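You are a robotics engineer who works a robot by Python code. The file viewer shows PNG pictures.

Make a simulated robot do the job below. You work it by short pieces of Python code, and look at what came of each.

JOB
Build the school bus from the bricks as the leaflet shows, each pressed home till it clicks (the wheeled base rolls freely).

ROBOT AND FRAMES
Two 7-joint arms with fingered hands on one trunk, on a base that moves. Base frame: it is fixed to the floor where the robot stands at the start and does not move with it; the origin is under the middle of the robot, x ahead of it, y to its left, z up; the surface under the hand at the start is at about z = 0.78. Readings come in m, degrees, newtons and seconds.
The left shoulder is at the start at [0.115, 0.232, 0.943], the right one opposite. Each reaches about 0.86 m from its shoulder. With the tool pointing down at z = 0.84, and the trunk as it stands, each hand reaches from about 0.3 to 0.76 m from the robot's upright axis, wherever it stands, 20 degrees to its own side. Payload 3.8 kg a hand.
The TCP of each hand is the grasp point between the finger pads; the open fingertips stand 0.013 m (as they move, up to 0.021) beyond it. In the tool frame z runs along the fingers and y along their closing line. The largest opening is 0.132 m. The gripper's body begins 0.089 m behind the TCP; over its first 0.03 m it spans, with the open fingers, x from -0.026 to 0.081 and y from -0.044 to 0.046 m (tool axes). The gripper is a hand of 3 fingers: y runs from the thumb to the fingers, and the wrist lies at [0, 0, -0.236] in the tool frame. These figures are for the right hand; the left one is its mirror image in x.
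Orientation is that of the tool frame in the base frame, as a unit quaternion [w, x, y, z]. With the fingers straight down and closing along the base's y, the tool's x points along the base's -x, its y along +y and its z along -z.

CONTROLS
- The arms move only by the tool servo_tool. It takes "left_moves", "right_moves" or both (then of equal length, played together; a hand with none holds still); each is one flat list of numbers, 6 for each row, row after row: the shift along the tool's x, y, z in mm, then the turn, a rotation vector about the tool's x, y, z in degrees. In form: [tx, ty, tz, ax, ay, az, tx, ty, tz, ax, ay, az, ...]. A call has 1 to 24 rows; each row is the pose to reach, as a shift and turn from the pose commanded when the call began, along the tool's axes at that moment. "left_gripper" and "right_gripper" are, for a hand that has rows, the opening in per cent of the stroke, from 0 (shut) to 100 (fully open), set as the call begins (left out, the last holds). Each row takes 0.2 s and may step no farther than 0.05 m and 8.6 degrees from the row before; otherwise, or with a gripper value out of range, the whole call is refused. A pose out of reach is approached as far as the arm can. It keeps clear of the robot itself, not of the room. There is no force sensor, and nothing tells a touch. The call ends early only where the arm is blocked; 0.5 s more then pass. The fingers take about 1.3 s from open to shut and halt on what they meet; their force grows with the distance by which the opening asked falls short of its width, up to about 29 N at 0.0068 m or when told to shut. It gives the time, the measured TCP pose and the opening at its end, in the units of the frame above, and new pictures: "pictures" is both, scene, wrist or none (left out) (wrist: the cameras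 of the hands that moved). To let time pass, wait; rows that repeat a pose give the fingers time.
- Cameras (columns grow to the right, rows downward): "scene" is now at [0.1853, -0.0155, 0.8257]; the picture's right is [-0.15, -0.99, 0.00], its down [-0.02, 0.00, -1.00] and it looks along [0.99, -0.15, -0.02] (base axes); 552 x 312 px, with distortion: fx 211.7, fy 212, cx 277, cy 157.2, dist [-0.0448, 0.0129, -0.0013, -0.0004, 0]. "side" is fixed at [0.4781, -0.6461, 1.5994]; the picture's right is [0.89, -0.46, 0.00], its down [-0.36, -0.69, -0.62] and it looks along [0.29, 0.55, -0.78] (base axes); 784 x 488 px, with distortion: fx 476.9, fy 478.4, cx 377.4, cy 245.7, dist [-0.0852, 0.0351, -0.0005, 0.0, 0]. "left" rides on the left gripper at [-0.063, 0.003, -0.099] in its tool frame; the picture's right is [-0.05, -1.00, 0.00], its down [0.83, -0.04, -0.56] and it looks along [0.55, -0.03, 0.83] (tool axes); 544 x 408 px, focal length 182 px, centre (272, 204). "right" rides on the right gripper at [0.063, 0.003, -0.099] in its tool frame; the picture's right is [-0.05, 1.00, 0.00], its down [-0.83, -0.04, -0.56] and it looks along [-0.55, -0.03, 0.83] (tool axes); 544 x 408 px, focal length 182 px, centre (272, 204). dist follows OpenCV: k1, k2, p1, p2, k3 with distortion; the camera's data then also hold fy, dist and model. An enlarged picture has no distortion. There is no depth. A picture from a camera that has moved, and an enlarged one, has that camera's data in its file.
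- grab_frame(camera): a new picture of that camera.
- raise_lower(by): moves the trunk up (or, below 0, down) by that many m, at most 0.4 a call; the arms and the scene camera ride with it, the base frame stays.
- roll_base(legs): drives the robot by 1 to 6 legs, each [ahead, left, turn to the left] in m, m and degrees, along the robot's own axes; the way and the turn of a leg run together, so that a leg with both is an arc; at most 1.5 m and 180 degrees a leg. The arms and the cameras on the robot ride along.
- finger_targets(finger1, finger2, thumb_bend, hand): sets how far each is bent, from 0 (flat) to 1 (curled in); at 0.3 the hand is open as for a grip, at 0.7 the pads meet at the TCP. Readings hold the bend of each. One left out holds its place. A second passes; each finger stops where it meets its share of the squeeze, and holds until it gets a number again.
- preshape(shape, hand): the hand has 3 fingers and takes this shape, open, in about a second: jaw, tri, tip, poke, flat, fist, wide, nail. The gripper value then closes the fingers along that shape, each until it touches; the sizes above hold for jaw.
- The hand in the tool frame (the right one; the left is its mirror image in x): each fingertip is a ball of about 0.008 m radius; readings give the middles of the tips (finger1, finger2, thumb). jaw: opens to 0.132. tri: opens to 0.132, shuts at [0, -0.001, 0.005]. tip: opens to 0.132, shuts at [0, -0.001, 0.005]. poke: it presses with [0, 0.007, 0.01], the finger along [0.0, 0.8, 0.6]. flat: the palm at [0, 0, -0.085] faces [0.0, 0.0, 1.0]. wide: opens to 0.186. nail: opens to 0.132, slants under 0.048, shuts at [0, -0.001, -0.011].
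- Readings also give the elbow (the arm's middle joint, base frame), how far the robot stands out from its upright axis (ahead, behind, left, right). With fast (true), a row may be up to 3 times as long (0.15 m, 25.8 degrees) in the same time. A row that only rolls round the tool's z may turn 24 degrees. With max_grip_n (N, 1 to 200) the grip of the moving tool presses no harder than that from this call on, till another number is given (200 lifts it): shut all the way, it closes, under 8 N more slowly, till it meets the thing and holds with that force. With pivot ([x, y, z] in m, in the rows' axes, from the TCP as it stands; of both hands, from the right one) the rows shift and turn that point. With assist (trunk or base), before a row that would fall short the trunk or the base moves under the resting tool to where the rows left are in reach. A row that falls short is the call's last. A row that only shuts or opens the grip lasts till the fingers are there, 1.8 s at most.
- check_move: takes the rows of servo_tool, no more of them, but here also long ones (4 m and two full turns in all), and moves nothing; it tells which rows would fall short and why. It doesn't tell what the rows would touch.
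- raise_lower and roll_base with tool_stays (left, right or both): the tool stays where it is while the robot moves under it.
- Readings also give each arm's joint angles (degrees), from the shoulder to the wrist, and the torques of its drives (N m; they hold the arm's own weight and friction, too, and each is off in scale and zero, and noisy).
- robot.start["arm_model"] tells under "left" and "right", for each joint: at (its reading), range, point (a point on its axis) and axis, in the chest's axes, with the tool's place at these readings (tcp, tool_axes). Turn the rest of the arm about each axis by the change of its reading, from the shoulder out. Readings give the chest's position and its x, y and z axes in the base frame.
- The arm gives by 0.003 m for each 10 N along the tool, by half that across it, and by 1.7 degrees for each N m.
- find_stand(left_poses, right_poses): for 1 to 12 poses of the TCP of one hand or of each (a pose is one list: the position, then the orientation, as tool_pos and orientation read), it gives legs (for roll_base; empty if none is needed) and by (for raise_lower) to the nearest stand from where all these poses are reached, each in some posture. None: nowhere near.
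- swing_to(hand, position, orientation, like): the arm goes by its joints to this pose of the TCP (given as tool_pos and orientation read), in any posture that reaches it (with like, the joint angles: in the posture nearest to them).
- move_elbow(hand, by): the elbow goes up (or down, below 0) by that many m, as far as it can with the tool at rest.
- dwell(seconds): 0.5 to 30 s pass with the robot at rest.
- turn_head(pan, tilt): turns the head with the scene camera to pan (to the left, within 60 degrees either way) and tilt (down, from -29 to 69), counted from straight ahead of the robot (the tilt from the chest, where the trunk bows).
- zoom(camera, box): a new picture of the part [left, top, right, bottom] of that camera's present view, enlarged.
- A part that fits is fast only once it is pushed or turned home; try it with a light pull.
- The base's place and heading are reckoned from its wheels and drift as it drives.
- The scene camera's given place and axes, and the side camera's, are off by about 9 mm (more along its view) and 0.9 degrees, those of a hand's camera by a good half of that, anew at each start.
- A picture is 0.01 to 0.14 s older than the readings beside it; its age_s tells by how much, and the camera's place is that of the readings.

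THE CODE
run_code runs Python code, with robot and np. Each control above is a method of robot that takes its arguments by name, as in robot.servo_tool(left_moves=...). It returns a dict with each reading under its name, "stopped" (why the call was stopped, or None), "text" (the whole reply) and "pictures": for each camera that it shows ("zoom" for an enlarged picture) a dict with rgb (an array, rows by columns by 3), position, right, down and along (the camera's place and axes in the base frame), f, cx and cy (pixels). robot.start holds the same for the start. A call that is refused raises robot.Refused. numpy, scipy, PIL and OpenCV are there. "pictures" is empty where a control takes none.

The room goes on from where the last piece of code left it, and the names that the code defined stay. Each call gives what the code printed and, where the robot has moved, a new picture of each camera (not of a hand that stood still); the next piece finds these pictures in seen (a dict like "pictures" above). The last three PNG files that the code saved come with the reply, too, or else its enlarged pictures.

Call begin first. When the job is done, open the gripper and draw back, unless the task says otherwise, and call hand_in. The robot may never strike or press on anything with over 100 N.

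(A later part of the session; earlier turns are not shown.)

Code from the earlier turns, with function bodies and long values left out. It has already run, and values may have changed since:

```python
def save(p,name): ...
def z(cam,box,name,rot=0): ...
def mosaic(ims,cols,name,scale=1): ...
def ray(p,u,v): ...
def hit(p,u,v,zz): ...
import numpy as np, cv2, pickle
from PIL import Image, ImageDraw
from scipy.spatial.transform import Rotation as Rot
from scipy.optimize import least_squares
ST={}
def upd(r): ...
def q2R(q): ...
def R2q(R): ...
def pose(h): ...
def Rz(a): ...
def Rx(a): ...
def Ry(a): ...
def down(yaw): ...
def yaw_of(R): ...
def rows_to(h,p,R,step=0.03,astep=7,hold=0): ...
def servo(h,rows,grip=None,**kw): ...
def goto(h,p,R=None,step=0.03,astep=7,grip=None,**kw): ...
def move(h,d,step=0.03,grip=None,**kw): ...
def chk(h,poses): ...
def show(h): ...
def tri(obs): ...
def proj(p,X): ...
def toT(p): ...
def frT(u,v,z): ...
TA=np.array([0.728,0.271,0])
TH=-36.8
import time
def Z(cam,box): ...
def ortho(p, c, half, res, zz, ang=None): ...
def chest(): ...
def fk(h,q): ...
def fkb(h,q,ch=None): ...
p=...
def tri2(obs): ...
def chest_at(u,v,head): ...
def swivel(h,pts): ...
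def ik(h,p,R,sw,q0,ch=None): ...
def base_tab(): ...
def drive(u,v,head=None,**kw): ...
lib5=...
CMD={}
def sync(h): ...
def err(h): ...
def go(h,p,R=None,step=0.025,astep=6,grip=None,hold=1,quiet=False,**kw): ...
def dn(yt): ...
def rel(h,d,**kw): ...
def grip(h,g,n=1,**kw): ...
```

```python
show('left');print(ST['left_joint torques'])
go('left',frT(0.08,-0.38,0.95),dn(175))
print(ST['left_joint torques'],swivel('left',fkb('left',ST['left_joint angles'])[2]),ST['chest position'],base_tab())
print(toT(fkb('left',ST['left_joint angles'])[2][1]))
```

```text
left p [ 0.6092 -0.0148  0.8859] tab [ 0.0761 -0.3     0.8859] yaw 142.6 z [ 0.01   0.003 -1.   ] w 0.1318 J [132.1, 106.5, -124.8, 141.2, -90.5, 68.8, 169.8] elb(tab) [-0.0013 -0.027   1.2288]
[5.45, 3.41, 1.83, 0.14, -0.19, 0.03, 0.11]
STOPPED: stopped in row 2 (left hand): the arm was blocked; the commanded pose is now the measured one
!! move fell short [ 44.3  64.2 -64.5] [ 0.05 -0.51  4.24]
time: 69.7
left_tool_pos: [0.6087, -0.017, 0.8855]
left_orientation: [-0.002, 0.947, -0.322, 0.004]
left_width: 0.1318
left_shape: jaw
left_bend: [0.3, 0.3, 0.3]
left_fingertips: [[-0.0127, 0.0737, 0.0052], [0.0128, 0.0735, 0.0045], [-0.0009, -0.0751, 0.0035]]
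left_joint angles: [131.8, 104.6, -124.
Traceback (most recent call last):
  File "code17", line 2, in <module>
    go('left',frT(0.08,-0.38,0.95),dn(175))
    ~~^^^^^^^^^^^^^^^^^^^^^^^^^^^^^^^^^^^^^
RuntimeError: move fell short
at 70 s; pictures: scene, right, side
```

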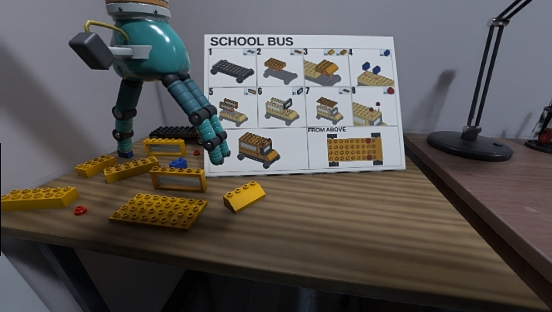

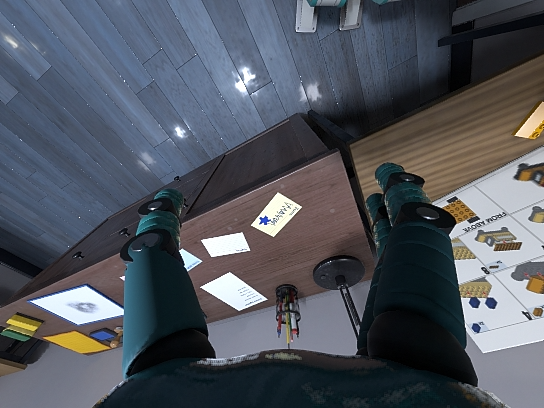

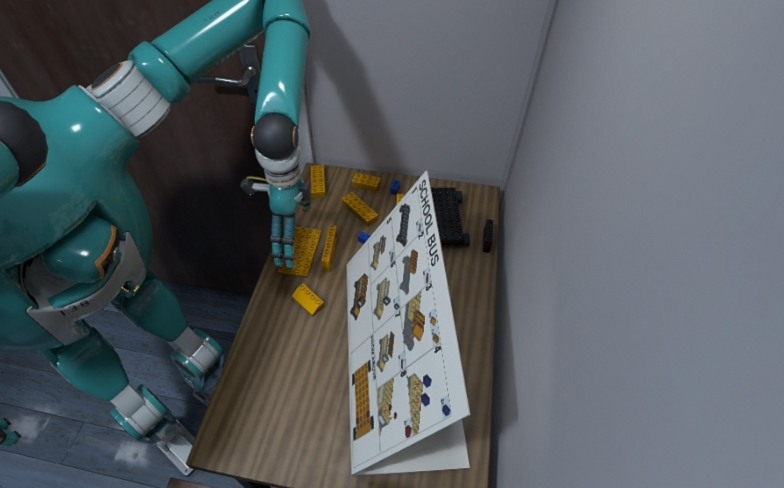

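```python
show('left');print(ST['left_joint torques'],base_tab(),ST['chest position'])
drive(-0.40,-0.53)
show('left');print(ST['left_joint torques'],ST['stands out'])
sync('left');sync('right')
print(swivel('left',fkb('left',ST['left_joint angles'])[2]),toT(fkb('left',ST['left_joint angles'])[2][1]))
```

```text
left p [ 0.6087 -0.017   0.8855] tab [ 0.077  -0.3021  0.8855] yaw 142.4 z [ 0.009  0.001 -1.   ] w 0.1318 J [131.8, 104.6, -124.3, 141.0, -90.3, 68.2, 171.1] elb(tab) [ 0.0065 -0.0334  1.2353]
[5.89, -1.35, 2.73, -0.01, -0.22, -0.08, 0.12] (np.float64(-0.3453), np.float64(-0.4645), -24.400000000000006) [0.1863, 0.0846, 1.1281]
base (np.float64(-0.4021), np.float64(-0.5304), -24.5)
left p [ 0.5248 -0.0373  0.887 ] tab [ 0.022  -0.3686  0.887 ] yaw 142.1 z [ 0.006 -0.    -1.   ] w 0.1318 J [131.8, 104.7, -124.3, 141.1, -90.3, 68.2, 171.1] elb(tab) [-0.0465 -0.0994  1.234 ]
[5.81, -1.77, 2.66, -0.27, -0.22, -0.04, 0.15] [0.411, 0.28, 0.611, 0.357]
68.60570570238964 [-0.2408 -0.346   1.1471]
at 71 s; pictures: scene, right, left, side
```

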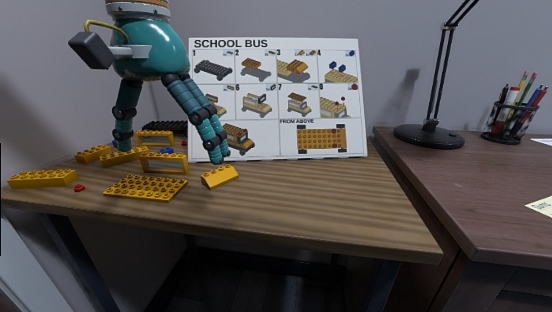

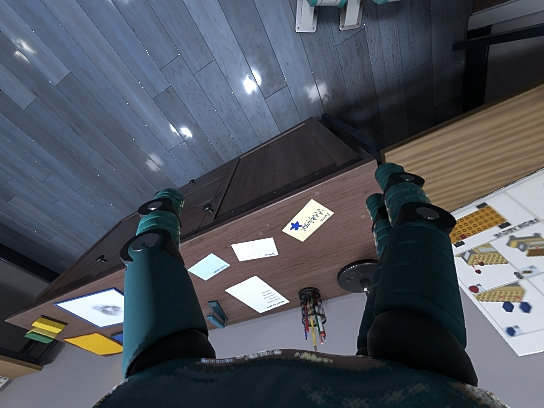

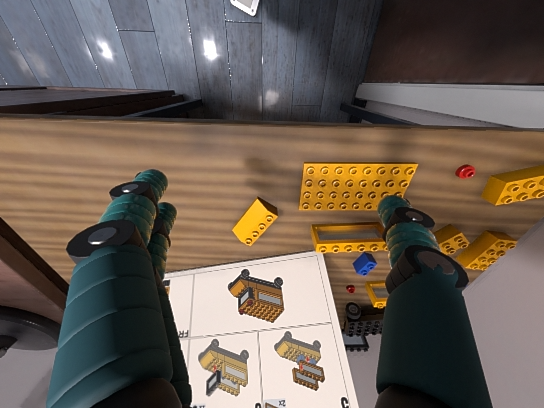

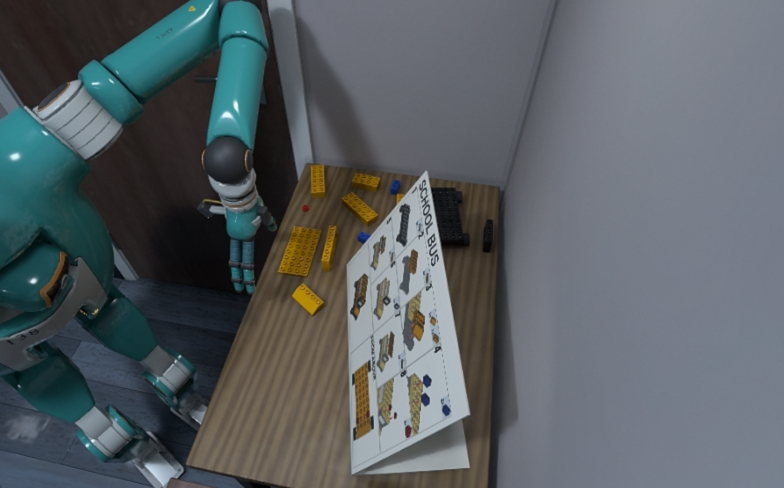

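```python
lib6=r'''
LEAF=dict(BL=np.array([0.178,-0.30,0.78]),BR=np.array([0.27,-0.695,0.78]),TL=np.array([0.325,-0.255,1.047]),TR=np.array([0.425,-0.655,1.047]),KL=np.array([0.40,-0.245,0.78]),KR=np.array([0.48,-0.65,0.78]))
def leafpts():
    L=LEAF;P=[]
    for a in np.linspace(0,1,60):
        t=L['TL']*(1-a)+L['TR']*a
        for bl,br in(('BL','BR'),('KL','KR')):
            b=L[bl]*(1-a)+L[br]*a
            for s in np.linspace(0,1,50): P.append(b*(1-s)+t*s)
    from scipy.spatial import cKDTree
    return cKDTree(np.array(P))
LT=leafpts()
def toTn(P): return (np.atleast_2d(P)-TA)@Rz(TH)
def hand_spheres(h,w):
    sx=-1 if h=='left' else 1
    S=[([0,0,-0.236],0.047),([0,0,-0.19],0.04),([0,0,-0.16],0.038),([0,0.018,-0.115],0.03),([0,-0.018,-0.115],0.03),([sx*0.066,0,-0.102],0.022),([sx*0.05,0,-0.13],0.02),([-sx*0.035,0,-0.13],0.025)]
    for f in(0,0.25,0.5,0.75,1):
        y=max(0.03*(1-f)+(w/2+0.008)*f,0.034 if f<0.7 else 0);zz=-0.089*(1-f)+0.005*f
        S+=[([0.012,y,zz],0.011),([-0.012,y,zz],0.011),([0,-y,zz],0.012)]
    return np.array([s[0] for s in S]),np.array([s[1] for s in S])
def clear(h,p,R,w=None,S=None,sws=None):
    w=ST[h+'_width'] if w is None else w
    pts=fkb(h,ST[h+'_joint angles'])[2]
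    sw0=swivel(h,pts)
    if S is None: S=pts[1]
    C,r=hand_spheres(h,w);C=C@R.T+p
    W=C[0];d=np.linalg.norm(W-S);n=(W-S)/d
    a=(0.3238**2-0.299**2+d*d)/(2*d);rr=np.sqrt(max(0.3238**2-a*a,0))
    up=np.array([0,0,1.])-n*n[2];up/=np.linalg.norm(up);lf=np.cross(up,n)
    out={}
    def ev(P,r,tag):
        T=toTn(P)
        for k,val in(('wall',0.025-T[:,1]-r),('back',0.52-T[:,0]-r),('leaf',LT.query(T)[0]-r),
            ('handle',np.linalg.norm(T-np.clip(T,[-0.23,-0.035,0.99],[-0.07,0.05,1.04]),axis=1)-r)):
            out[tag+k]=min(out.get(tag+k,9),val.min())
    ev(C,r,'hand-')
    if sws is None: sws=np.linspace(min(sw0,40),max(sw0,95),5) if h=='left' else np.linspace(sw0-25,sw0+25,3)
    for sw in sws:
        E=S+a*n+rr*(np.cos(np.radians(sw))*up+np.sin(np.radians(sw))*lf)
        ev(np.array([E*(1-s)+W*s for s in np.linspace(0,.9,10)]),np.array([0.062,0.058]+[0.048]*8),'arm-')
        ev(np.array([E*(1-s)+S*s for s in np.linspace(0,.9,6)]),np.full(6,0.06),'arm-')
    return out,d
def guard(h,p,R,w=None,marg=0.012,sws=None):
    p0,Rc=CMD[h];rv=Rot.from_matrix(Rc.T@R).as_rotvec();worst={}
    o0,_=clear(h,p0,Rc,w,sws=sws)
    for s in np.linspace(0,1,9)[1:]:
        o,d=clear(h,p0+(p-p0)*s,Rc@Rot.from_rotvec(rv*s).as_matrix(),w,sws=sws)
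        for k,v in o.items(): worst[k]=min(worst.get(k,9),v)
    bad={k:round(v,3) for k,v in worst.items() if v<(marg if k.startswith('hand') else 0.02) and v<o0[k]-0.0005}
    if d>0.615: bad['reach']=round(d,3)
    return bad
_go=go
def go(h,p,R=None,force=False,marg=0.012,sws=None,**kw):
    p=np.array(p,float);R=CMD[h][1] if R is None else R
    w=kw.get('grip');w=None if w is None else max(w*0.00132,ST[h+'_width'])
    bad=guard(h,p,R,w,marg,sws)
    if bad and not force: raise RuntimeError('guard: %s'%bad)
    return _go(h,p,R,**kw)
_drive=drive
def drive(u,v,head=None,**kw):
    r=_drive(u,v,head,**kw);sync('left');sync('right');return r
'''
exec(lib6)
print(clear('left',*pose('left')))
drive(-0.48,-0.58)
show('left');show('right')
print(clear('left',*pose('left')))
for t in [(0.07,-0.285,0.87),(0.06,-0.07,0.8),(0.17,-0.06,0.8),(0.11,-0.52,0.83)]:
    o,d=clear('left',frT(*t),dn(180));print(t,round(d,3),{k:round(v,3) for k,v in o.items() if v<0.06})
z('scene',[40,0,240,200],'a.png')
```

```text
({'hand-wall': np.float64(0.30768303431982025), 'hand-back': np.float64(0.4386994369752144), 'hand-leaf': np.float64(0.17277805126476342), 'hand-handle': np.float64(0.28425854354731306), 'arm-wall': np.float64(0.04447839634371589), 'arm-back': np.float64(0.45783790400096197), 'arm-leaf': np.float64(0.2696398848204587), 'arm-handle': np.float64(0.02119022955594392)}, np.float64(0.26370455747398375))
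base (np.float64(-0.4737), np.float64(-0.5777), -24.5)
left p [ 0.4325 -0.0285  0.8864] tab [-0.0572 -0.4168  0.8864] yaw 142.1 z [ 0.006 -0.    -1.   ] w 0.1318 J [131.8, 104.7, -124.3, 141.1, -90.3, 68.2, 171.1] elb(tab) [-0.125  -0.1474  1.2328]
right p [-0.0638 -0.3539  1.0811] tab [-0.2597 -0.9747  1.0811] yaw -61.3 z [-0.001 -0.002 -1.   ] w 0.1317 J [157.0, -18.4, 113.5, 123.7, 59.6, 91.9, 19.5] elb(tab) [-0.2584 -0.6742  1.2903]
({'hand-wall': np.float64(0.35592647639846), 'hand-back': np.float64(0.5178783501807197), 'hand-leaf': np.float64(0.24648801137166793), 'hand-handle': np.float64(0.3147330489790016), 'arm-wall': np.float64(0.0927710337658865), 'arm-back': np.float64(0.5370835669037082), 'arm-leaf': np.float64(0.3458912979464156), 'arm-handle': np.float64(0.05413154661368064)}, np.float64(0.26371372548667604))
(0.07, -0.285, 0.87) 0.407 {'arm-handle': np.float64(0.036)}
(0.06, -0.07, 0.8) 0.512 {'hand-wall': np.float64(0.009), 'arm-wall': np.float64(0.049), 'arm-handle': np.float64(-0.002)}
(0.17, -0.06, 0.8) 0.603 {'hand-wall': np.float64(-0.001), 'arm-wall': np.float64(0.047), 'arm-handle': np.float64(0.059)}
(0.11, -0.52, 0.83) 0.455 {}
at 73 s; pictures: scene, right, left, side, a.png
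```

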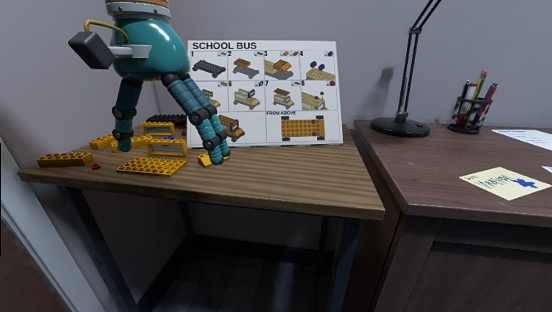

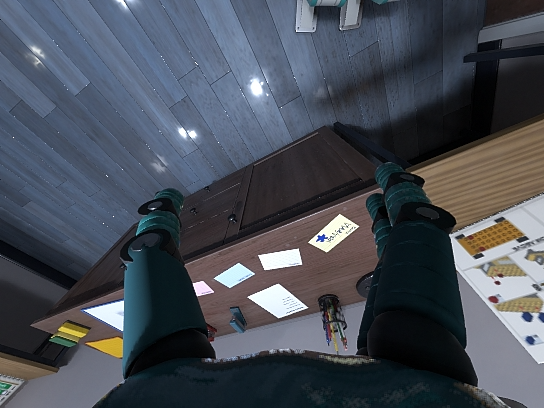

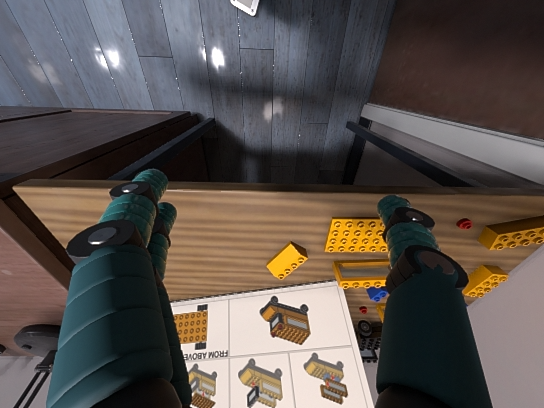

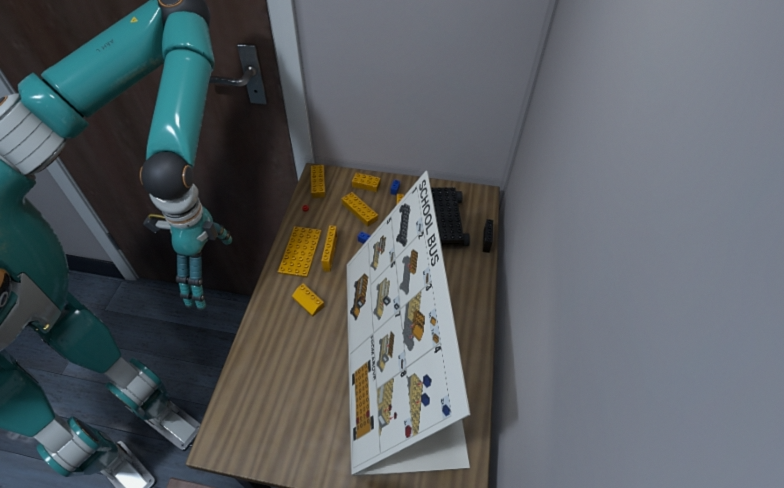

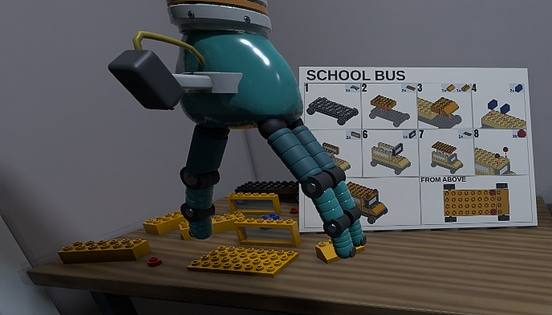

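```python
def sw(h='left'): return round(swivel(h,fkb(h,ST[h+'_joint angles'])[2]),1)
go('left',frT(0.07,-0.40,0.90),dn(170));print(sw())
go('left',frT(0.07,-0.30,0.88),dn(180));print(sw())
go('left',frT(0.07,-0.285,0.85),dn(180));print(sw())
for i in range(3):
    upd(robot.dwell(seconds=0.5));print(err('left'))
p=Z('left',[180,70,380,220]);Image.fromarray(p['rgb']).rotate(180).resize((1088,816),Image.LANCZOS).save('a.png')
p=Z('left',[240,100,330,168]);Image.fromarray(p['rgb']).rotate(180).resize((1088,816),Image.LANCZOS).save('b.png')
print({a:b for a,b in p.items() if a!='rgb'})
```

```text
left at [ 0.0695 -0.4016  0.8992] err [-1.3 -1.  -0.8] [ 0.06 -0.15  0.03] elb [-0.1  -0.18  1.24] J [ 128   97 -120  114  -78   68  139]
65.6
left at [ 0.0703 -0.3005  0.8805] err [-0.  -0.5  0.5] [-0.11  0.04 -0.14] elb [-0.15 -0.13  1.22] J [ 123  111 -120  111  -81   69  134]
67.4
left at [ 0.0696 -0.2865  0.8499] err [-1.2 -1.  -0.1] [-0.11  0.04 -0.14] elb [-0.15 -0.13  1.22] J [ 119  110 -122  110  -82   63  132]
63.0
(array([-1.3, -1. ,  0. ]), array([-0.11,  0.04, -0.18]))
(array([-1.3, -0.9,  0. ]), array([-0.11,  0.04, -0.14]))
(array([-1.3, -0.9,  0. ]), array([-0.11,  0.04, -0.14]))
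{'position': array([0.5613, 0.0355, 0.9493]), 'right': array([ 0.5595,  0.8288, -0.0014]), 'down': array([ 0.6893, -0.4644,  0.5562]), 'along': array([ 0.4603, -0.3121, -0.8311]), 'f': 1093.3, 'cx': 194.0, 'cy': 624.0, 'age_s': 0.032}
at 79 s; pictures: scene, left, side, a.png, b.png
```

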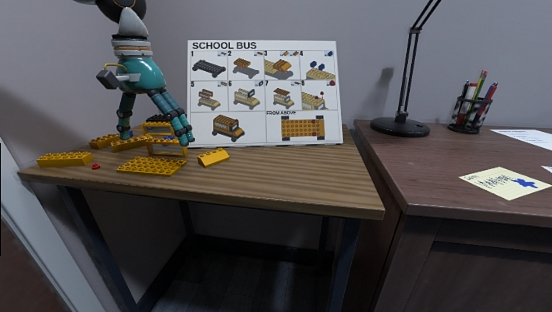

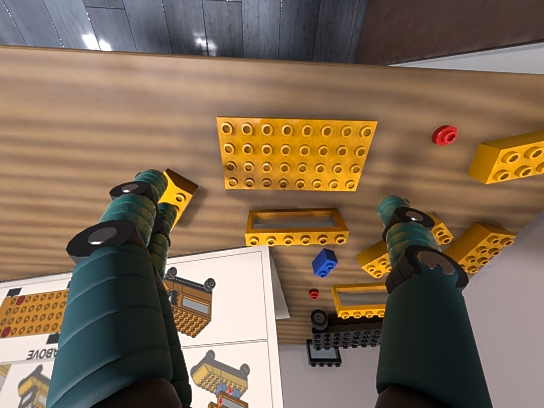

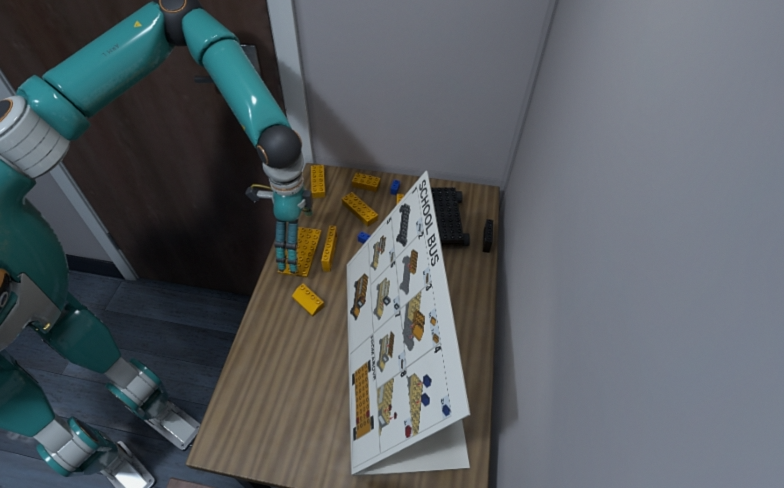

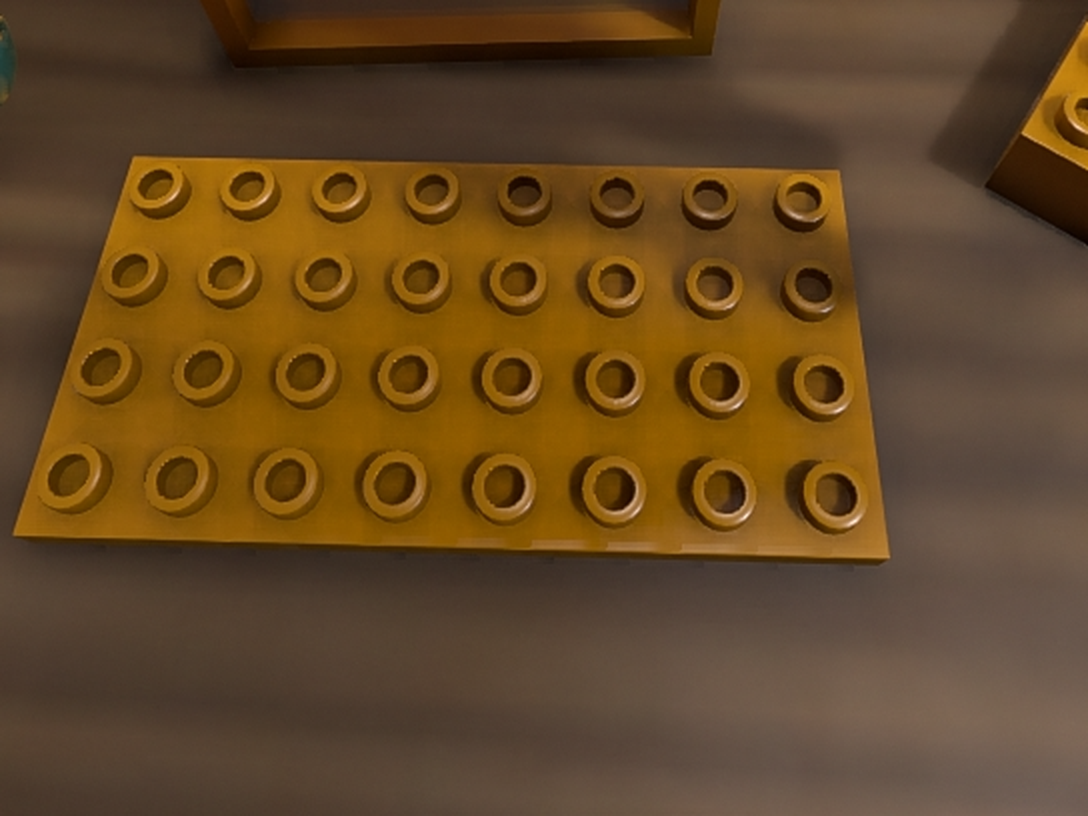

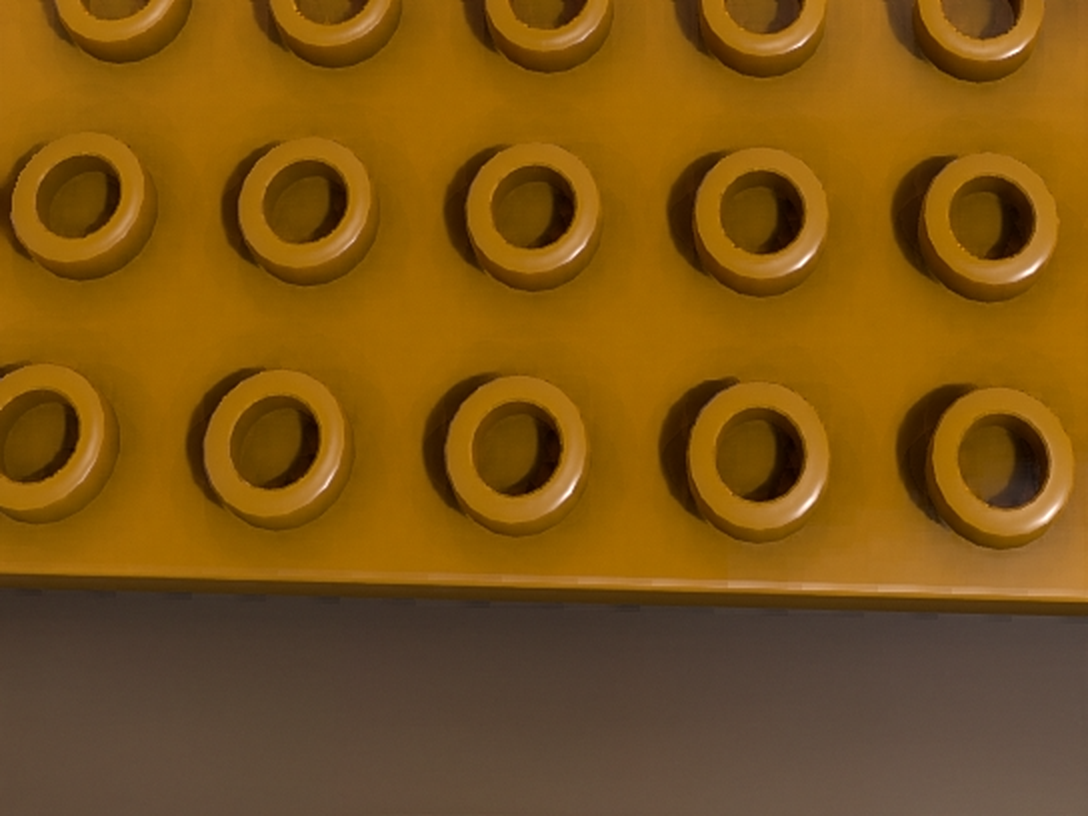

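```python
lib7=r'''
from scipy import ndimage as ndi
G=dict(P=0.016,H=0.0192,HP=0.0064,SR=0.0047,SH=0.0034,HR=0.00295,CL=0.0001)
DC={'left':np.zeros(6),'right':np.zeros(6),'scene':np.zeros(6),'side':np.zeros(6)}
def fixcam(p,cam):
    q=dict(p);Rc=np.array([p['right'],p['down'],p['along']]).T
    Rc=Rot.from_matrix(Rc).as_matrix()
    q['raw']=(np.array(p['position']),Rc);q['cam']=cam
    q['position']=np.array(p['position'])+Rc@DC[cam][:3];Rc=Rc@Rot.from_rotvec(DC[cam][3:]).as_matrix()
    q['right'],q['down'],q['along']=Rc.T
    return q
def ZZ(cam,box): return fixcam(Z(cam,box),cam)
def GF(cam): return fixcam(robot.grab_frame(camera=cam)['pictures'][cam],cam)
def line(a,b,ds=0.0015):
    a=np.array(a,float);b=np.array(b,float);L=np.linalg.norm(b-a);n=max(2,int(L/ds));s=(np.arange(n)+.5)/n
    s=(0.0006+s*(L-0.0012))/L
    return a+np.outer(s,b-a),np.tile((b-a)/L,(n,1))
def circ(c,r,n=20):
    a=(np.arange(n)+.5)*2*np.pi/n
    return np.array(c)+r*np.stack([np.cos(a),np.sin(a),0*a],1),np.stack([-np.sin(a),np.cos(a),0*a],1)
def model(kind):
    P=G['P'];E=[];boxes=[];cyl=[];studs=[]
    dims=dict(b26=(6,2,G['H']),b24=(2,4,G['H']),slope=(2,4,G['H']),seat=(1,2,G['H']),win=(6,1,2*G['H']),scr=(1,4,2*G['H']),roof=(8,4,G['HP']),red=(1,1,G['HP']),base=(10,4,G.get('HB',0.0128)))
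    nx,ny,h=dims[kind];a=nx*P/2-G['CL'];b=ny*P/2-G['CL']
    for i in range(nx):
        for j in range(ny):
            if kind=='slope' and i==1: continue
            studs.append([(i+.5-nx/2)*P,(j+.5-ny/2)*P,h])
    for s in studs:
        t=[s[0],s[1],h+G['SH']]
        E.append(circ(t,G['SR'],20)+(1,));E.append(circ(t,G['HR'],14)+(2,));cyl.append((s[0],s[1],G['SR']-0.0002,h,h+G['SH']-0.0001))
    if kind=='red':
        E.append(circ([0,0,h],a,40)+(0,));E.append(circ([0,0,0],a,40)+(3,));cyl.append((0,0,a-0.0002,0.0001,h-0.0001))
    elif kind=='slope':
        lip=G.get('LIP',0.0064);pr=[(-a,0),(-a,h),(0,h),(a,lip),(a,0)]
        for k,(x,zz) in enumerate(pr):
            x2,z2=pr[(k+1)%5]
            E.append(line([x,-b,zz],[x,b,zz])+(3 if zz==0 else 0,))
            for y in(-b,b):E.append(line([x,y,zz],[x2,y,z2])+(3 if zz==z2==0 else 0,))
        boxes.append(([-a,-b,0],[0,b,h]))
        for k in range(6): boxes.append(([-a,-b,0],[a*(k+1)/6,b,h-(h-lip)*(k+1)/6]))
    else:
        c=[(-a,-b),(a,-b),(a,b),(-a,b)]
        for k in range(4):
            (x,y),(x2,y2)=c[k],c[(k+1)%4]
            E.append(line([x,y,h],[x2,y2,h])+(0,))
            if kind!='base':
                E.append(line([x,y,0],[x2,y2,0])+(3,));E.append(line([x,y,0],[x,y,h])+(4,))
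        boxes.append(([-a,-b,0],[a,b,h]))
    return dict(kind=kind,X=np.vstack([e[0] for e in E]),T=np.vstack([e[1] for e in E]),K=np.concatenate([[e[2]]*len(e[0]) for e in E]),boxes=boxes,cyl=cyl,h=h,a=a,b=b,studs=np.array(studs))
def merge(parts):
    # parts: list of (model, offset) in a common frame without turn
    X=[];T=[];K=[];boxes=[];cyl=[]
    for m,o in parts:
        o=np.array(o);X.append(m['X']+o);T.append(m['T']);K.append(m['K'])
        boxes+=[(np.array(l)+o,np.array(u)+o) for l,u in m['boxes']]
        cyl+=[(x+o[0],y+o[1],r,z0+o[2],z1+o[2]) for x,y,r,z0,z1 in m['cyl']]
    return dict(kind='asm',X=np.vstack(X),T=np.vstack(T),K=np.concatenate(K),boxes=boxes,cyl=cyl)
def occluded(m,Xl,cl,shr=0.00015):
    D=cl-Xl;occ=np.zeros(len(Xl),bool);D=np.where(np.abs(D)<1e-9,1e-9,D)
    for l,u in m['boxes']:
        t1=(np.array(l)+shr-Xl)/D;t2=(np.array(u)-shr-Xl)/D
        tn=np.minimum(t1,t2).max(1);tf=np.maximum(t1,t2).min(1)
        occ|=(tn<tf)&(tf>0)&(tn<1)
    A=D[:,0]**2+D[:,1]**2+1e-12
    for x,y,r,z0,z1 in m['cyl']:
        ta=(z0-Xl[:,2])/D[:,2];tb=(z1-Xl[:,2])/D[:,2];t0=np.maximum(np.minimum(ta,tb),0);t1=np.maximum(ta,tb)
        dx=Xl[:,0]-x;dy=Xl[:,1]-y;t=np.clip(-(dx*D[:,0]+dy*D[:,1])/A,t0,np.maximum(t1,t0))
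        occ|=(t1>t0)&((dx+t*D[:,0])**2+(dy+t*D[:,1])**2<r*r)
    return occ
def prep(p):
    if 'L' not in p:
        rgb=p['rgb'].astype(np.float32)
        p['L']=cv2.GaussianBlur(np.sqrt(cv2.GaussianBlur(rgb,(0,0),0.6)+4),(0,0),0.6)
        s=cv2.GaussianBlur(rgb,(0,0),1.5)
        teal=((s[...,1]>s[...,0]*1.25+4)&(s[...,2]>s[...,0]*1.2+3)&(s[...,2]<s[...,1]*1.6)).astype(np.uint8)
        teal=cv2.morphologyEx(teal,cv2.MORPH_OPEN,np.ones((5,5),np.uint8))
        teal=cv2.morphologyEx(teal,cv2.MORPH_CLOSE,np.ones((15,15),np.uint8))
        p['mask']=cv2.dilate(teal,np.ones((7,7),np.uint8))>0
    return p
def visible(m,t,R,p,others=(),kinds=None):
    X=m['X']@R.T+t;cam=np.array(p['position'])
    v=~occluded(m,m['X'],R.T@(cam-t))
    for mo,to,Ro in others: v&=~occluded(mo,(X-to)@Ro,Ro.T@(cam-to),shr=-0.0004)
    uv=proj(p,X);H,W=p['rgb'].shape[:2]
    v&=(uv[:,0]>4)&(uv[:,0]<W-4)&(uv[:,1]>4)&(uv[:,1]<H-4)&((X-cam)@p['along']>0.01)
    prep(p);iu=np.clip(uv.astype(int),0,[W-1,H-1]);v&=~p['mask'][iu[:,1],iu[:,0]]
    if kinds is not None: v&=np.isin(m['K'],kinds)
    return v
def normals(p,X,T):
    uv=proj(p,X);d=proj(p,X+T*1e-4)-uv;d/=np.linalg.norm(d,axis=1)[:,None]+1e-12
    return uv,np.stack([-d[:,1],d[:,0]],1)
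def samp(L,q):
    return cv2.remap(L,(q[...,0]-.5).astype(np.float32),(q[...,1]-.5).astype(np.float32),cv2.INTER_LINEAR,borderMode=cv2.BORDER_REPLICATE)
def profile(p,uv,n,rng,ds=0.5):
    s=np.arange(-rng-1,rng+1.01,ds);q=uv[:,None,:]+s[None,:,None]*n[:,None,:]
    tt=np.stack([n[:,1],-n[:,0]],1)[:,None,:]
    I=(samp(p['L'],q)+samp(p['L'],q+tt)+samp(p['L'],q-tt))/3
    g=np.linalg.norm(I[:,4:]-I[:,:-4],axis=2)
    return s[2:-2],g
def upd_pose(t,R,x,c): 
    dR=Rot.from_rotvec(x[3:]).as_matrix();return c+dR@(t-c)+x[:3],dR@R
def coarse(m,t,R,pics,rng=0.008,arng=6,step=0.001,astep=1.5,others=(),kinds=None,blur=0.0005):
    data=[]
    for p in pics:
        v=visible(m,t,R,p,others,kinds);idx=np.where(v)[0]
        if len(idx)<8: continue
        idx=idx[::max(1,len(idx)//500)]
        sc=p['f']/np.linalg.norm(t-p['position']);sg=max(0.8,blur*sc)
        gx=cv2.Sobel(p['L'],cv2.CV_32F,1,0)/8;gy=cv2.Sobel(p['L'],cv2.CV_32F,0,1)/8
        J=np.stack([(gx*gx).sum(2),(gx*gy).sum(2),(gy*gy).sum(2)],2);mag=np.sqrt(J[...,0]+J[...,2])
        J=J/(mag+1e-6)[...,None]**2*np.tanh(mag/0.35)[...,None];J[p['mask']]=0
        data.append((p,idx,cv2.GaussianBlur(J,(0,0),sg)))
    xs=np.arange(-rng,rng+1e-9,step);DX=np.array([[x,y,0] for x in xs for y in xs]);best=(-1e9,)
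    for a in np.arange(-arng,arng+1e-9,astep):
        Ra=Rz(a)@R;sc=np.zeros(len(DX))
        for p,idx,J in data:
            X=m['X'][idx]@Ra.T+t;uv,n=normals(p,X,m['T'][idx]@Ra.T)
            q=proj(p,(X[None]+DX[:,None]).reshape(-1,3)).reshape(len(DX),len(X),2)
            j=samp(J,q);sc+=((j[...,0]-j[...,2])*(n[:,0]**2-n[:,1]**2)+4*j[...,1]*n[:,0]*n[:,1]).sum(1)
        k=sc.argmax()
        if sc[k]>best[0]:best=(sc[k],t+DX[k],Ra)
    return best[1],best[2]
def fit(m,t,R,pics,dof=(0,1,5),rngs=(0.0012,0.0008,0.0005,0.0004,0.0004),others=(),kinds=None,prior=None,verb=True):
    t=np.array(t,float);dof=list(dof);t00,R00=t.copy(),R.copy()
    for it,rm in enumerate(rngs):
        obs=[]
        for p in pics:
            v=visible(m,t,R,p,others,kinds)
            if v.sum()<5: continue
            Xl=m['X'][v];X=Xl@R.T+t;uv,n=normals(p,X,m['T'][v]@R.T)
            sc=p['f']/np.median((X-p['position'])@p['along']);rng=max(1.5,np.round(rm*sc*2)/2)
            s,g=profile(p,uv,n,rng);k=(g*np.exp(-0.5*(s/(1.3*rng))**2)).argmax(1);ok=(k>0)&(k<len(s)-1);k=np.clip(k,1,len(s)-2);i=np.arange(len(k))
            a,b,c=g[i,k-1],g[i,k],g[i,k+1];ok&=(b>=a)&(b>=c)&(b>0.15)
            off=s[k]+0.5*np.clip(0.5*(a-c)/(a-2*b+c-1e-9),-1,1)
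            w=np.sqrt(np.minimum(b,1.2)/1.2)
            obs.append((p,Xl[ok],(uv+off[:,None]*n)[ok],n[ok],w[ok],v.sum(),sc))
        def f(y):
            x=np.zeros(6);x[dof]=y*1e-3;t1,R1=upd_pose(t,R,x,t)
            res=[((proj(p,Xl@R1.T+t1)-q)*n).sum(1)*w for p,Xl,q,n,w,_,_ in obs]
            if prior is not None:
                e=np.r_[(t1-t00),Rot.from_matrix(R1@R00.T).as_rotvec()]/np.array(prior)
                res.append(np.repeat(e/np.sqrt(400)*3,400))
            return np.concatenate(res)
        s=least_squares(f,np.zeros(len(dof)),loss='cauchy',f_scale=0.6,diff_step=None,max_nfev=12)
        x=np.zeros(6);x[dof]=s.x*1e-3;t,R=upd_pose(t,R,x,t)
    nn=sum(len(o[1]) for o in obs);r=s.fun[:nn];nv=sum(o[5] for o in obs)
    J=s.jac;sd=np.sqrt(np.diag(np.linalg.pinv(J.T@J)))*1.2
    fit.info=dict(n=nn,nv=nv,med=np.median(np.abs(r)),inl=(np.abs(r)<0.7).sum()/nv,sd=sd,obs=obs)
    if verb: print('fit %s n %d/%d med %.2f inl %.2f sd(mm,mrad)'%(m['kind'],nn,nv,fit.info['med'],fit.info['inl']),sd.round(2))
    return t,R
def overlay(p,items,scale=2,rot=None,gamma=0.7):
    im=((p['rgb']/255.)**gamma*255).astype(np.uint8);im=cv2.resize(im,None,fx=scale,fy=scale,interpolation=cv2.INTER_CUBIC)
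    cols=[(0,255,0),(255,0,255),(0,200,255),(255,255,255)]
    for k,(m,t,R) in enumerate(items):
        v=visible(m,t,R,p,[o for j,o in enumerate(items) if j!=k])
        for u,w in proj(p,m['X'][v]@R.T+t)*scale-.5: cv2.circle(im,(int(u*8),int(w*8)),8,cols[k%4],-1,cv2.LINE_AA,3)
    im=Image.fromarray(im)
    return im.rotate(180) if (rot or (rot is None and p.get('cam') in('left','right'))) else im
def box_for(pf,X,pad=8,minw=91):
    uv=proj(pf,X);lo=uv.min(0)-pad;hi=uv.max(0)+pad;H,W=pf['rgb'].shape[:2]
    c=(lo+hi)/2;w=min(W,max(hi[0]-lo[0],(hi[1]-lo[1])*W/H,minw*W/544));h=w*H/W
    c=np.clip(c,[w/2,h/2],[W-w/2,H-h/2]);return [int(round(x)) for x in (c[0]-w/2,c[1]-h/2,c[0]+w/2,c[1]+h/2)]
def shot(cam,m,t,R,pad=12,pf=None):
    pf=pf or GF(cam);return ZZ(cam,box_for(pf,m['X']@R.T+t,pad))
def eul(R): 
    e=Rot.from_matrix(Rz(-TH)@R).as_euler('ZYX',degrees=True);return e.round(2)
'''
exec(lib7)
M={k:model(k) for k in ['b26','b24','slope','seat','win','scr','roof','red','base']}
t,R=frT(0.067,-0.283,0.78),Rz(TH+90)
p=shot('left',M['roof'],t,R)
t0=time.time();t,R=coarse(M['roof'],t,R,[p],rng=0.012);print(time.time()-t0)
t,R=fit(M['roof'],t,R,[p],dof=range(6),rngs=(0.002,0.0015,0.001,0.0008,0.0005,0.0004,0.0004));print(time.time()-t0)
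print(toT(t),eul(R))
overlay(p,[(M['roof'],t,R)]).save('a.png')
```

```text
1.1415302753448486
fit roof n 444/1435 med 0.30 inl 0.25 sd(mm,mrad) [0.06 0.05 0.16 3.95 4.47 1.36]
1.2915310859680176
[ 0.0654 -0.2816  0.7811] [91.41  0.23 -4.75]
at 79 s; pictures: a.png
```

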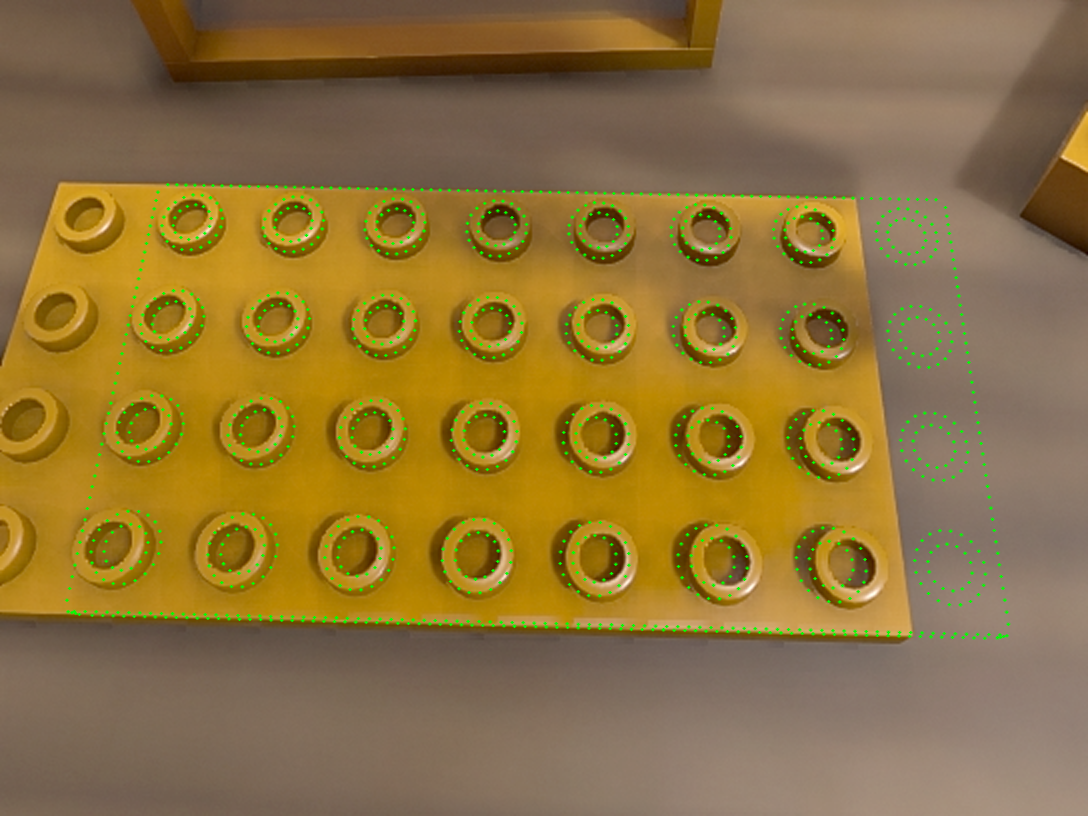

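```python
def from_pts(p,Xl,uv,t,R,dof=range(6)):
    dof=list(dof);Xl=np.array(Xl,float)
    def f(y):
        x=np.zeros(6);x[dof]=y*1e-3;t1,R1=upd_pose(t,R,x,t);return (proj(p,Xl@R1.T+t1)-np.array(uv)).ravel()
    s=least_squares(f,np.zeros(len(dof)));x=np.zeros(6);x[dof]=s.x*1e-3;print('res',s.fun.round(1));return upd_pose(t,R,x,t)
pf=GF('left');m=M['roof'];a,b,h=m['a'],m['b'],m['h']
t,R=from_pts(pf,[[-a,b,h],[a,b,h],[a,-b,h],[-a,-b,h]],[(217,117),(377.5,121),(357.5,191),(225,189)],t,Rz(TH+90),(0,1,2,5))
print(toT(t),eul(R))
p=shot('left',m,t,R,pf=pf)
t,R=fit(m,t,R,[p],dof=range(6),rngs=(0.002,0.0015,0.001,0.0008,0.0005,0.0004,0.0004))
print(toT(t),eul(R))
overlay(p,[(m,t,R)]).save('a.png')
p2=ZZ('left',[240,110,331,178]);p3=ZZ('left',[290,110,381,178])
t,R=fit(m,t,R,[p,p2,p3],dof=range(6))
print(toT(t),eul(R))
overlay(p3,[(m,t,R)]).save('b.png')
```

```text
res [-0.7  0.3  1.  -0.2 -1.4  0.1  1.1 -0.3]
[ 0.0627 -0.2663  0.7866] [91.63  0.    0.  ]
fit roof n 1020/1435 med 0.21 inl 0.64 sd(mm,mrad) [0.05 0.03 0.1  2.59 2.87 0.69]
[ 0.0628 -0.2665  0.7871] [91.41  0.14 -0.09]
fit roof n 2013/2579 med 0.28 inl 0.67 sd(mm,mrad) [0.03 0.01 0.06 1.52 1.58 0.39]
[ 0.0629 -0.2665  0.7871] [91.37  0.23 -0.3 ]
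at 79 s; pictures: a.png, b.png
```

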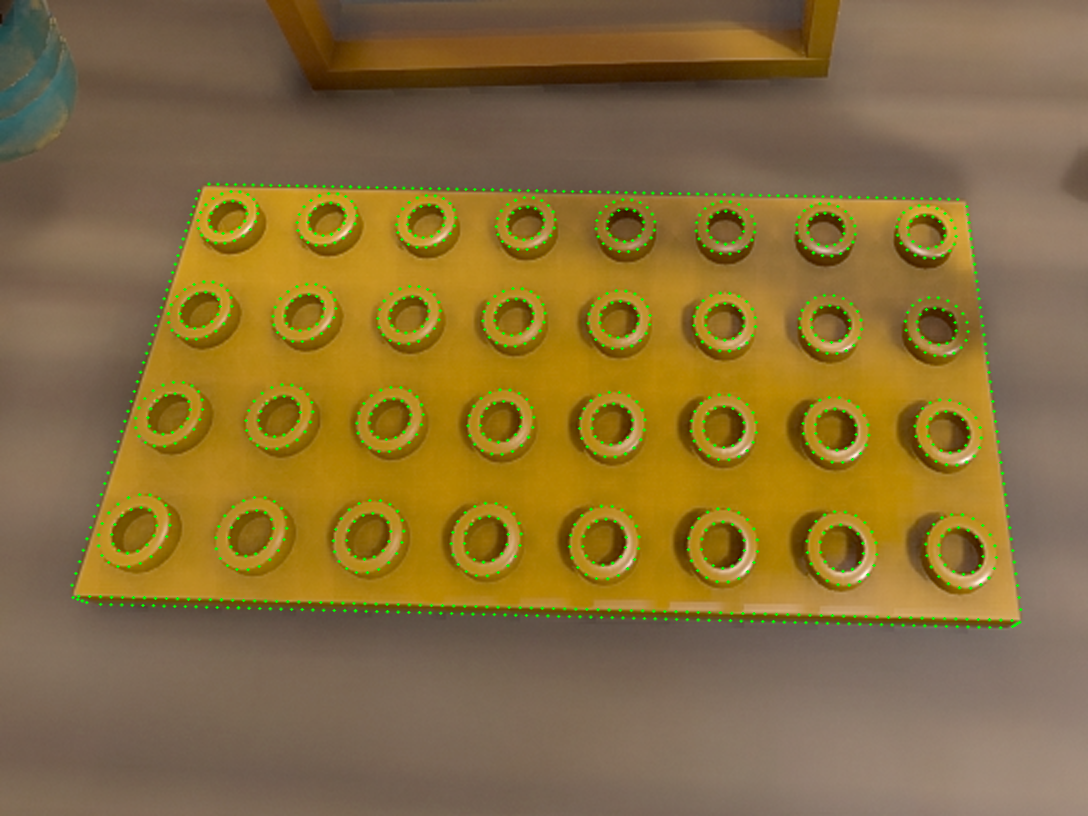

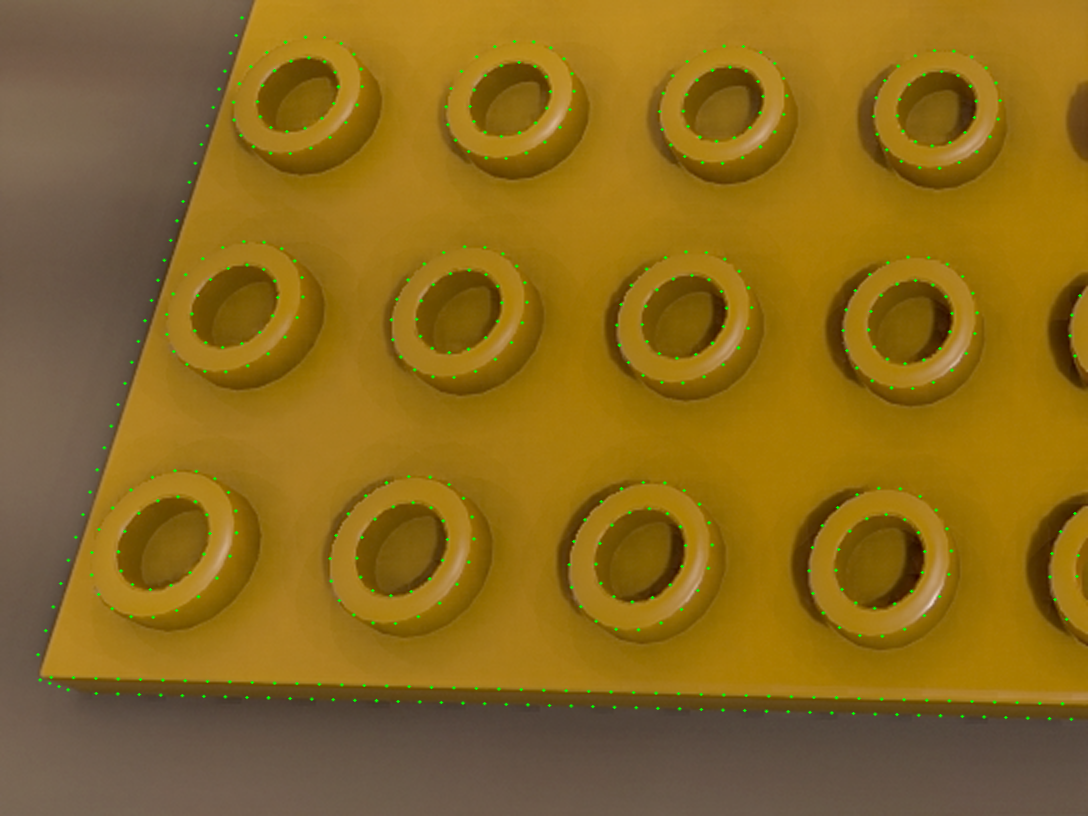

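```python
CAL=[]
tr,Rr=t.copy(),R.copy()
def tilt(yt,au=0,av=0): # turn about table u and v axes
    return Rz(TH)@Rx(au)@Ry(av)@down(yt)
views=[((0.07,-0.285,0.85),180,0,0),((0.06,-0.30,0.92),180,0,0),((0.07,-0.27,0.86),205,0,0),((0.07,-0.27,0.87),180,0,-18),((0.06,-0.27,0.87),180,0,15),
((0.07,-0.27,0.88),170,15,0),((0.06,-0.27,0.88),170,-15,0),((0.06,-0.27,0.86),140,0,0),((0.06,-0.27,0.86),95,0,0),((0.06,-0.27,0.87),95,15,0),((0.06,-0.29,0.86),45,0,0),((0.09,-0.28,0.90),120,0,-12)]
for pos,yt,au,av in views:
    try: go('left',frT(*pos),tilt(yt,au,av),hold=2)
    except RuntimeError as e:
        print(e)
        if 'guard' in str(e): continue
        break
    upd(robot.dwell(seconds=0.5))
    p=shot('left',M['roof'],tr,Rr,pad=16)
    CAL.append(dict(p=p,cmd=CMD['left'],meas=pose('left'),q=ST['left_joint angles'],ch=chest()))
for c in CAL:
    t,R=coarse(m,tr,Rr,[c['p']],rng=0.007,arng=1.5,blur=0.0008)
    t,R=fit(m,t,R,[c['p']],dof=(0,1,2,5),rngs=(0.002,0.002,0.0015,0.001,0.0008),verb=False,kinds=[1,2])
    t,R=fit(m,t,R,[c['p']],dof=range(6),rngs=(0.001,0.0008,0.0005,0.0004,0.0004),kinds=[1,2]);c['t'],c['R']=t,R
    print(toT(t),eul(R))
mosaic([overlay(c['p'],[(m,c['t'],c['R'])],1) for c in CAL],4,'a.png')
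```

```text
left at [ 0.0695 -0.2865  0.85  ] err [-1.3 -0.9  0. ] [-0.11  0.04 -0.14] elb [-0.15 -0.13  1.22] J [ 119  110 -122  110  -82   63  132]
left at [ 0.0611 -0.3027  0.9213] err [-0.7 -2.8  1.3] [-0.11  0.04 -0.18] elb [-0.17 -0.12  1.22] J [ 123  114 -113  114  -80   76  134]
left at [ 0.0699 -0.2702  0.8601] err [-0.2 -0.1  0.1] [-0.11  0.01  0.21] elb [-0.16 -0.12  1.22] J [ 115  113 -117  109  -81   65  154]
guard: {'arm-handle': np.float64(0.01)}
left at [ 0.0595 -0.2717  0.871 ] err [-1.4 -1.1  1. ] [-0.14  0.06 -0.09] elb [-0.12 -0.15  1.22] J [ 118  104 -121   97  -66   77  120]
left at [ 0.0699 -0.2716  0.8809] err [-1.  -1.3  0.9] [-0.21  0.11  0.12] elb [-0.13 -0.14  1.22] J [ 120  106 -118  112  -91   78  133]
left at [ 0.0612 -0.2701  0.8809] err [ 0.9 -0.8  0.9] [-0.43 -0.43  0.32] elb [-0.2  -0.1   1.21] J [ 121  121 -121  106  -67   63  103]
left at [ 0.0615 -0.2711  0.8587] err [ 0.6 -1.8 -1.3] [ 0.02 -0.16 -0.13] elb [-0.17 -0.12  1.21] J [ 117  114 -118  111  -82   66   90]
left at [ 0.0605 -0.2693  0.8604] err [0.8 0.2 0.4] [ 0.11 -0.2   0.21] elb [-0.17 -0.12  1.21] J [ 114  114 -115  112  -82   66   46]
left at [ 0.0609 -0.2711  0.8695] err [ 0.1 -1.5 -0.5] [-0.21  0.01  0.24] elb [-0.13 -0.14  1.22] J [ 113  107 -112  115  -92   77   59]
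left at [ 0.0616 -0.2896  0.8601] err [ 1.6 -0.6  0.1] [ 0.02 -0.34 -0.18] elb [-0.16 -0.12  1.22] J [ 109  112 -110  113  -82   65   -1]
left at [ 0.0899 -0.2783  0.8989] err [ 1.   1.4 -1.1] [ 0.05 -0.36  0.38] elb [-0.19 -0.11  1.22] J [ 110  119 -104  118  -90   63   77]
fit roof n 846/1088 med 0.16 inl 0.74 sd(mm,mrad) [0.05 0.03 0.1  2.59 2.82 0.81]
[ 0.0628 -0.2665  0.7873] [91.33  0.4  -0.19]
fit roof n 834/1088 med 0.20 inl 0.73 sd(mm,mrad) [0.07 0.03 0.16 3.23 3.63 0.91]
[ 0.0624 -0.2672  0.7873] [91.37  0.33 -0.04]
fit roof n 795/1088 med 0.17 inl 0.69 sd(mm,mrad) [0.06 0.03 0.13 3.34 3.57 0.93]
[ 0.0613 -0.2675  0.7866] [91.48  0.36 -0.29]
fit roof n 886/1088 med 0.19 inl 0.76 sd(mm,mrad) [0.05 0.03 0.11 3.45 3.87 0.76]
[ 0.0643 -0.2678  0.7852] [91.51  0.41  0.06]
fit roof n 851/1088 med 0.18 inl 0.74 sd(mm,mrad) [0.05 0.04 0.11 2.96 3.41 0.82]
[ 0.0634 -0.2702  0.7889] [91.37  0.38 -0.32]
fit roof n 843/1088 med 0.17 inl 0.74 sd(mm,mrad) [0.04 0.05 0.12 2.84 3.01 0.88]
[ 0.0643 -0.2661  0.7866] [91.45  0.37  0.02]
fit roof n 831/1088 med 0.16 inl 0.73 sd(mm,mrad) [0.05 0.07 0.14 3.4  3.6  0.99]
[ 0.0641 -0.2699  0.7864] [91.36  0.51  0.29]
fit roof n 786/1088 med 0.19 inl 0.65 sd(mm,mrad) [0.06 0.09 0.19 3.92 4.5  0.98]
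[ 0.0639 -0.2714  0.7858] [91.38  0.14  0.6 ]
fit roof n 779/1088 med 0.19 inl 0.64 sd(mm,mrad) [0.06 0.06 0.17 4.97 6.03 0.89]
[ 0.0643 -0.2728  0.787 ] [91.58 -0.08  0.59]
fit roof n 816/1088 med 0.21 inl 0.68 sd(mm,mrad) [0.07 0.04 0.15 4.2  5.11 1.13]
[ 0.0623 -0.2731  0.7863] [91.38 -0.13 -0.06]
fit roof n 803/1088 med 0.19 inl 0.69 sd(mm,mrad) [0.06 0.08 0.2  5.41 5.82 1.01]
[ 0.0623 -0.2704  0.7873] [91.37  0.05  0.19]
at 103 s; pictures: scene, left, side
```

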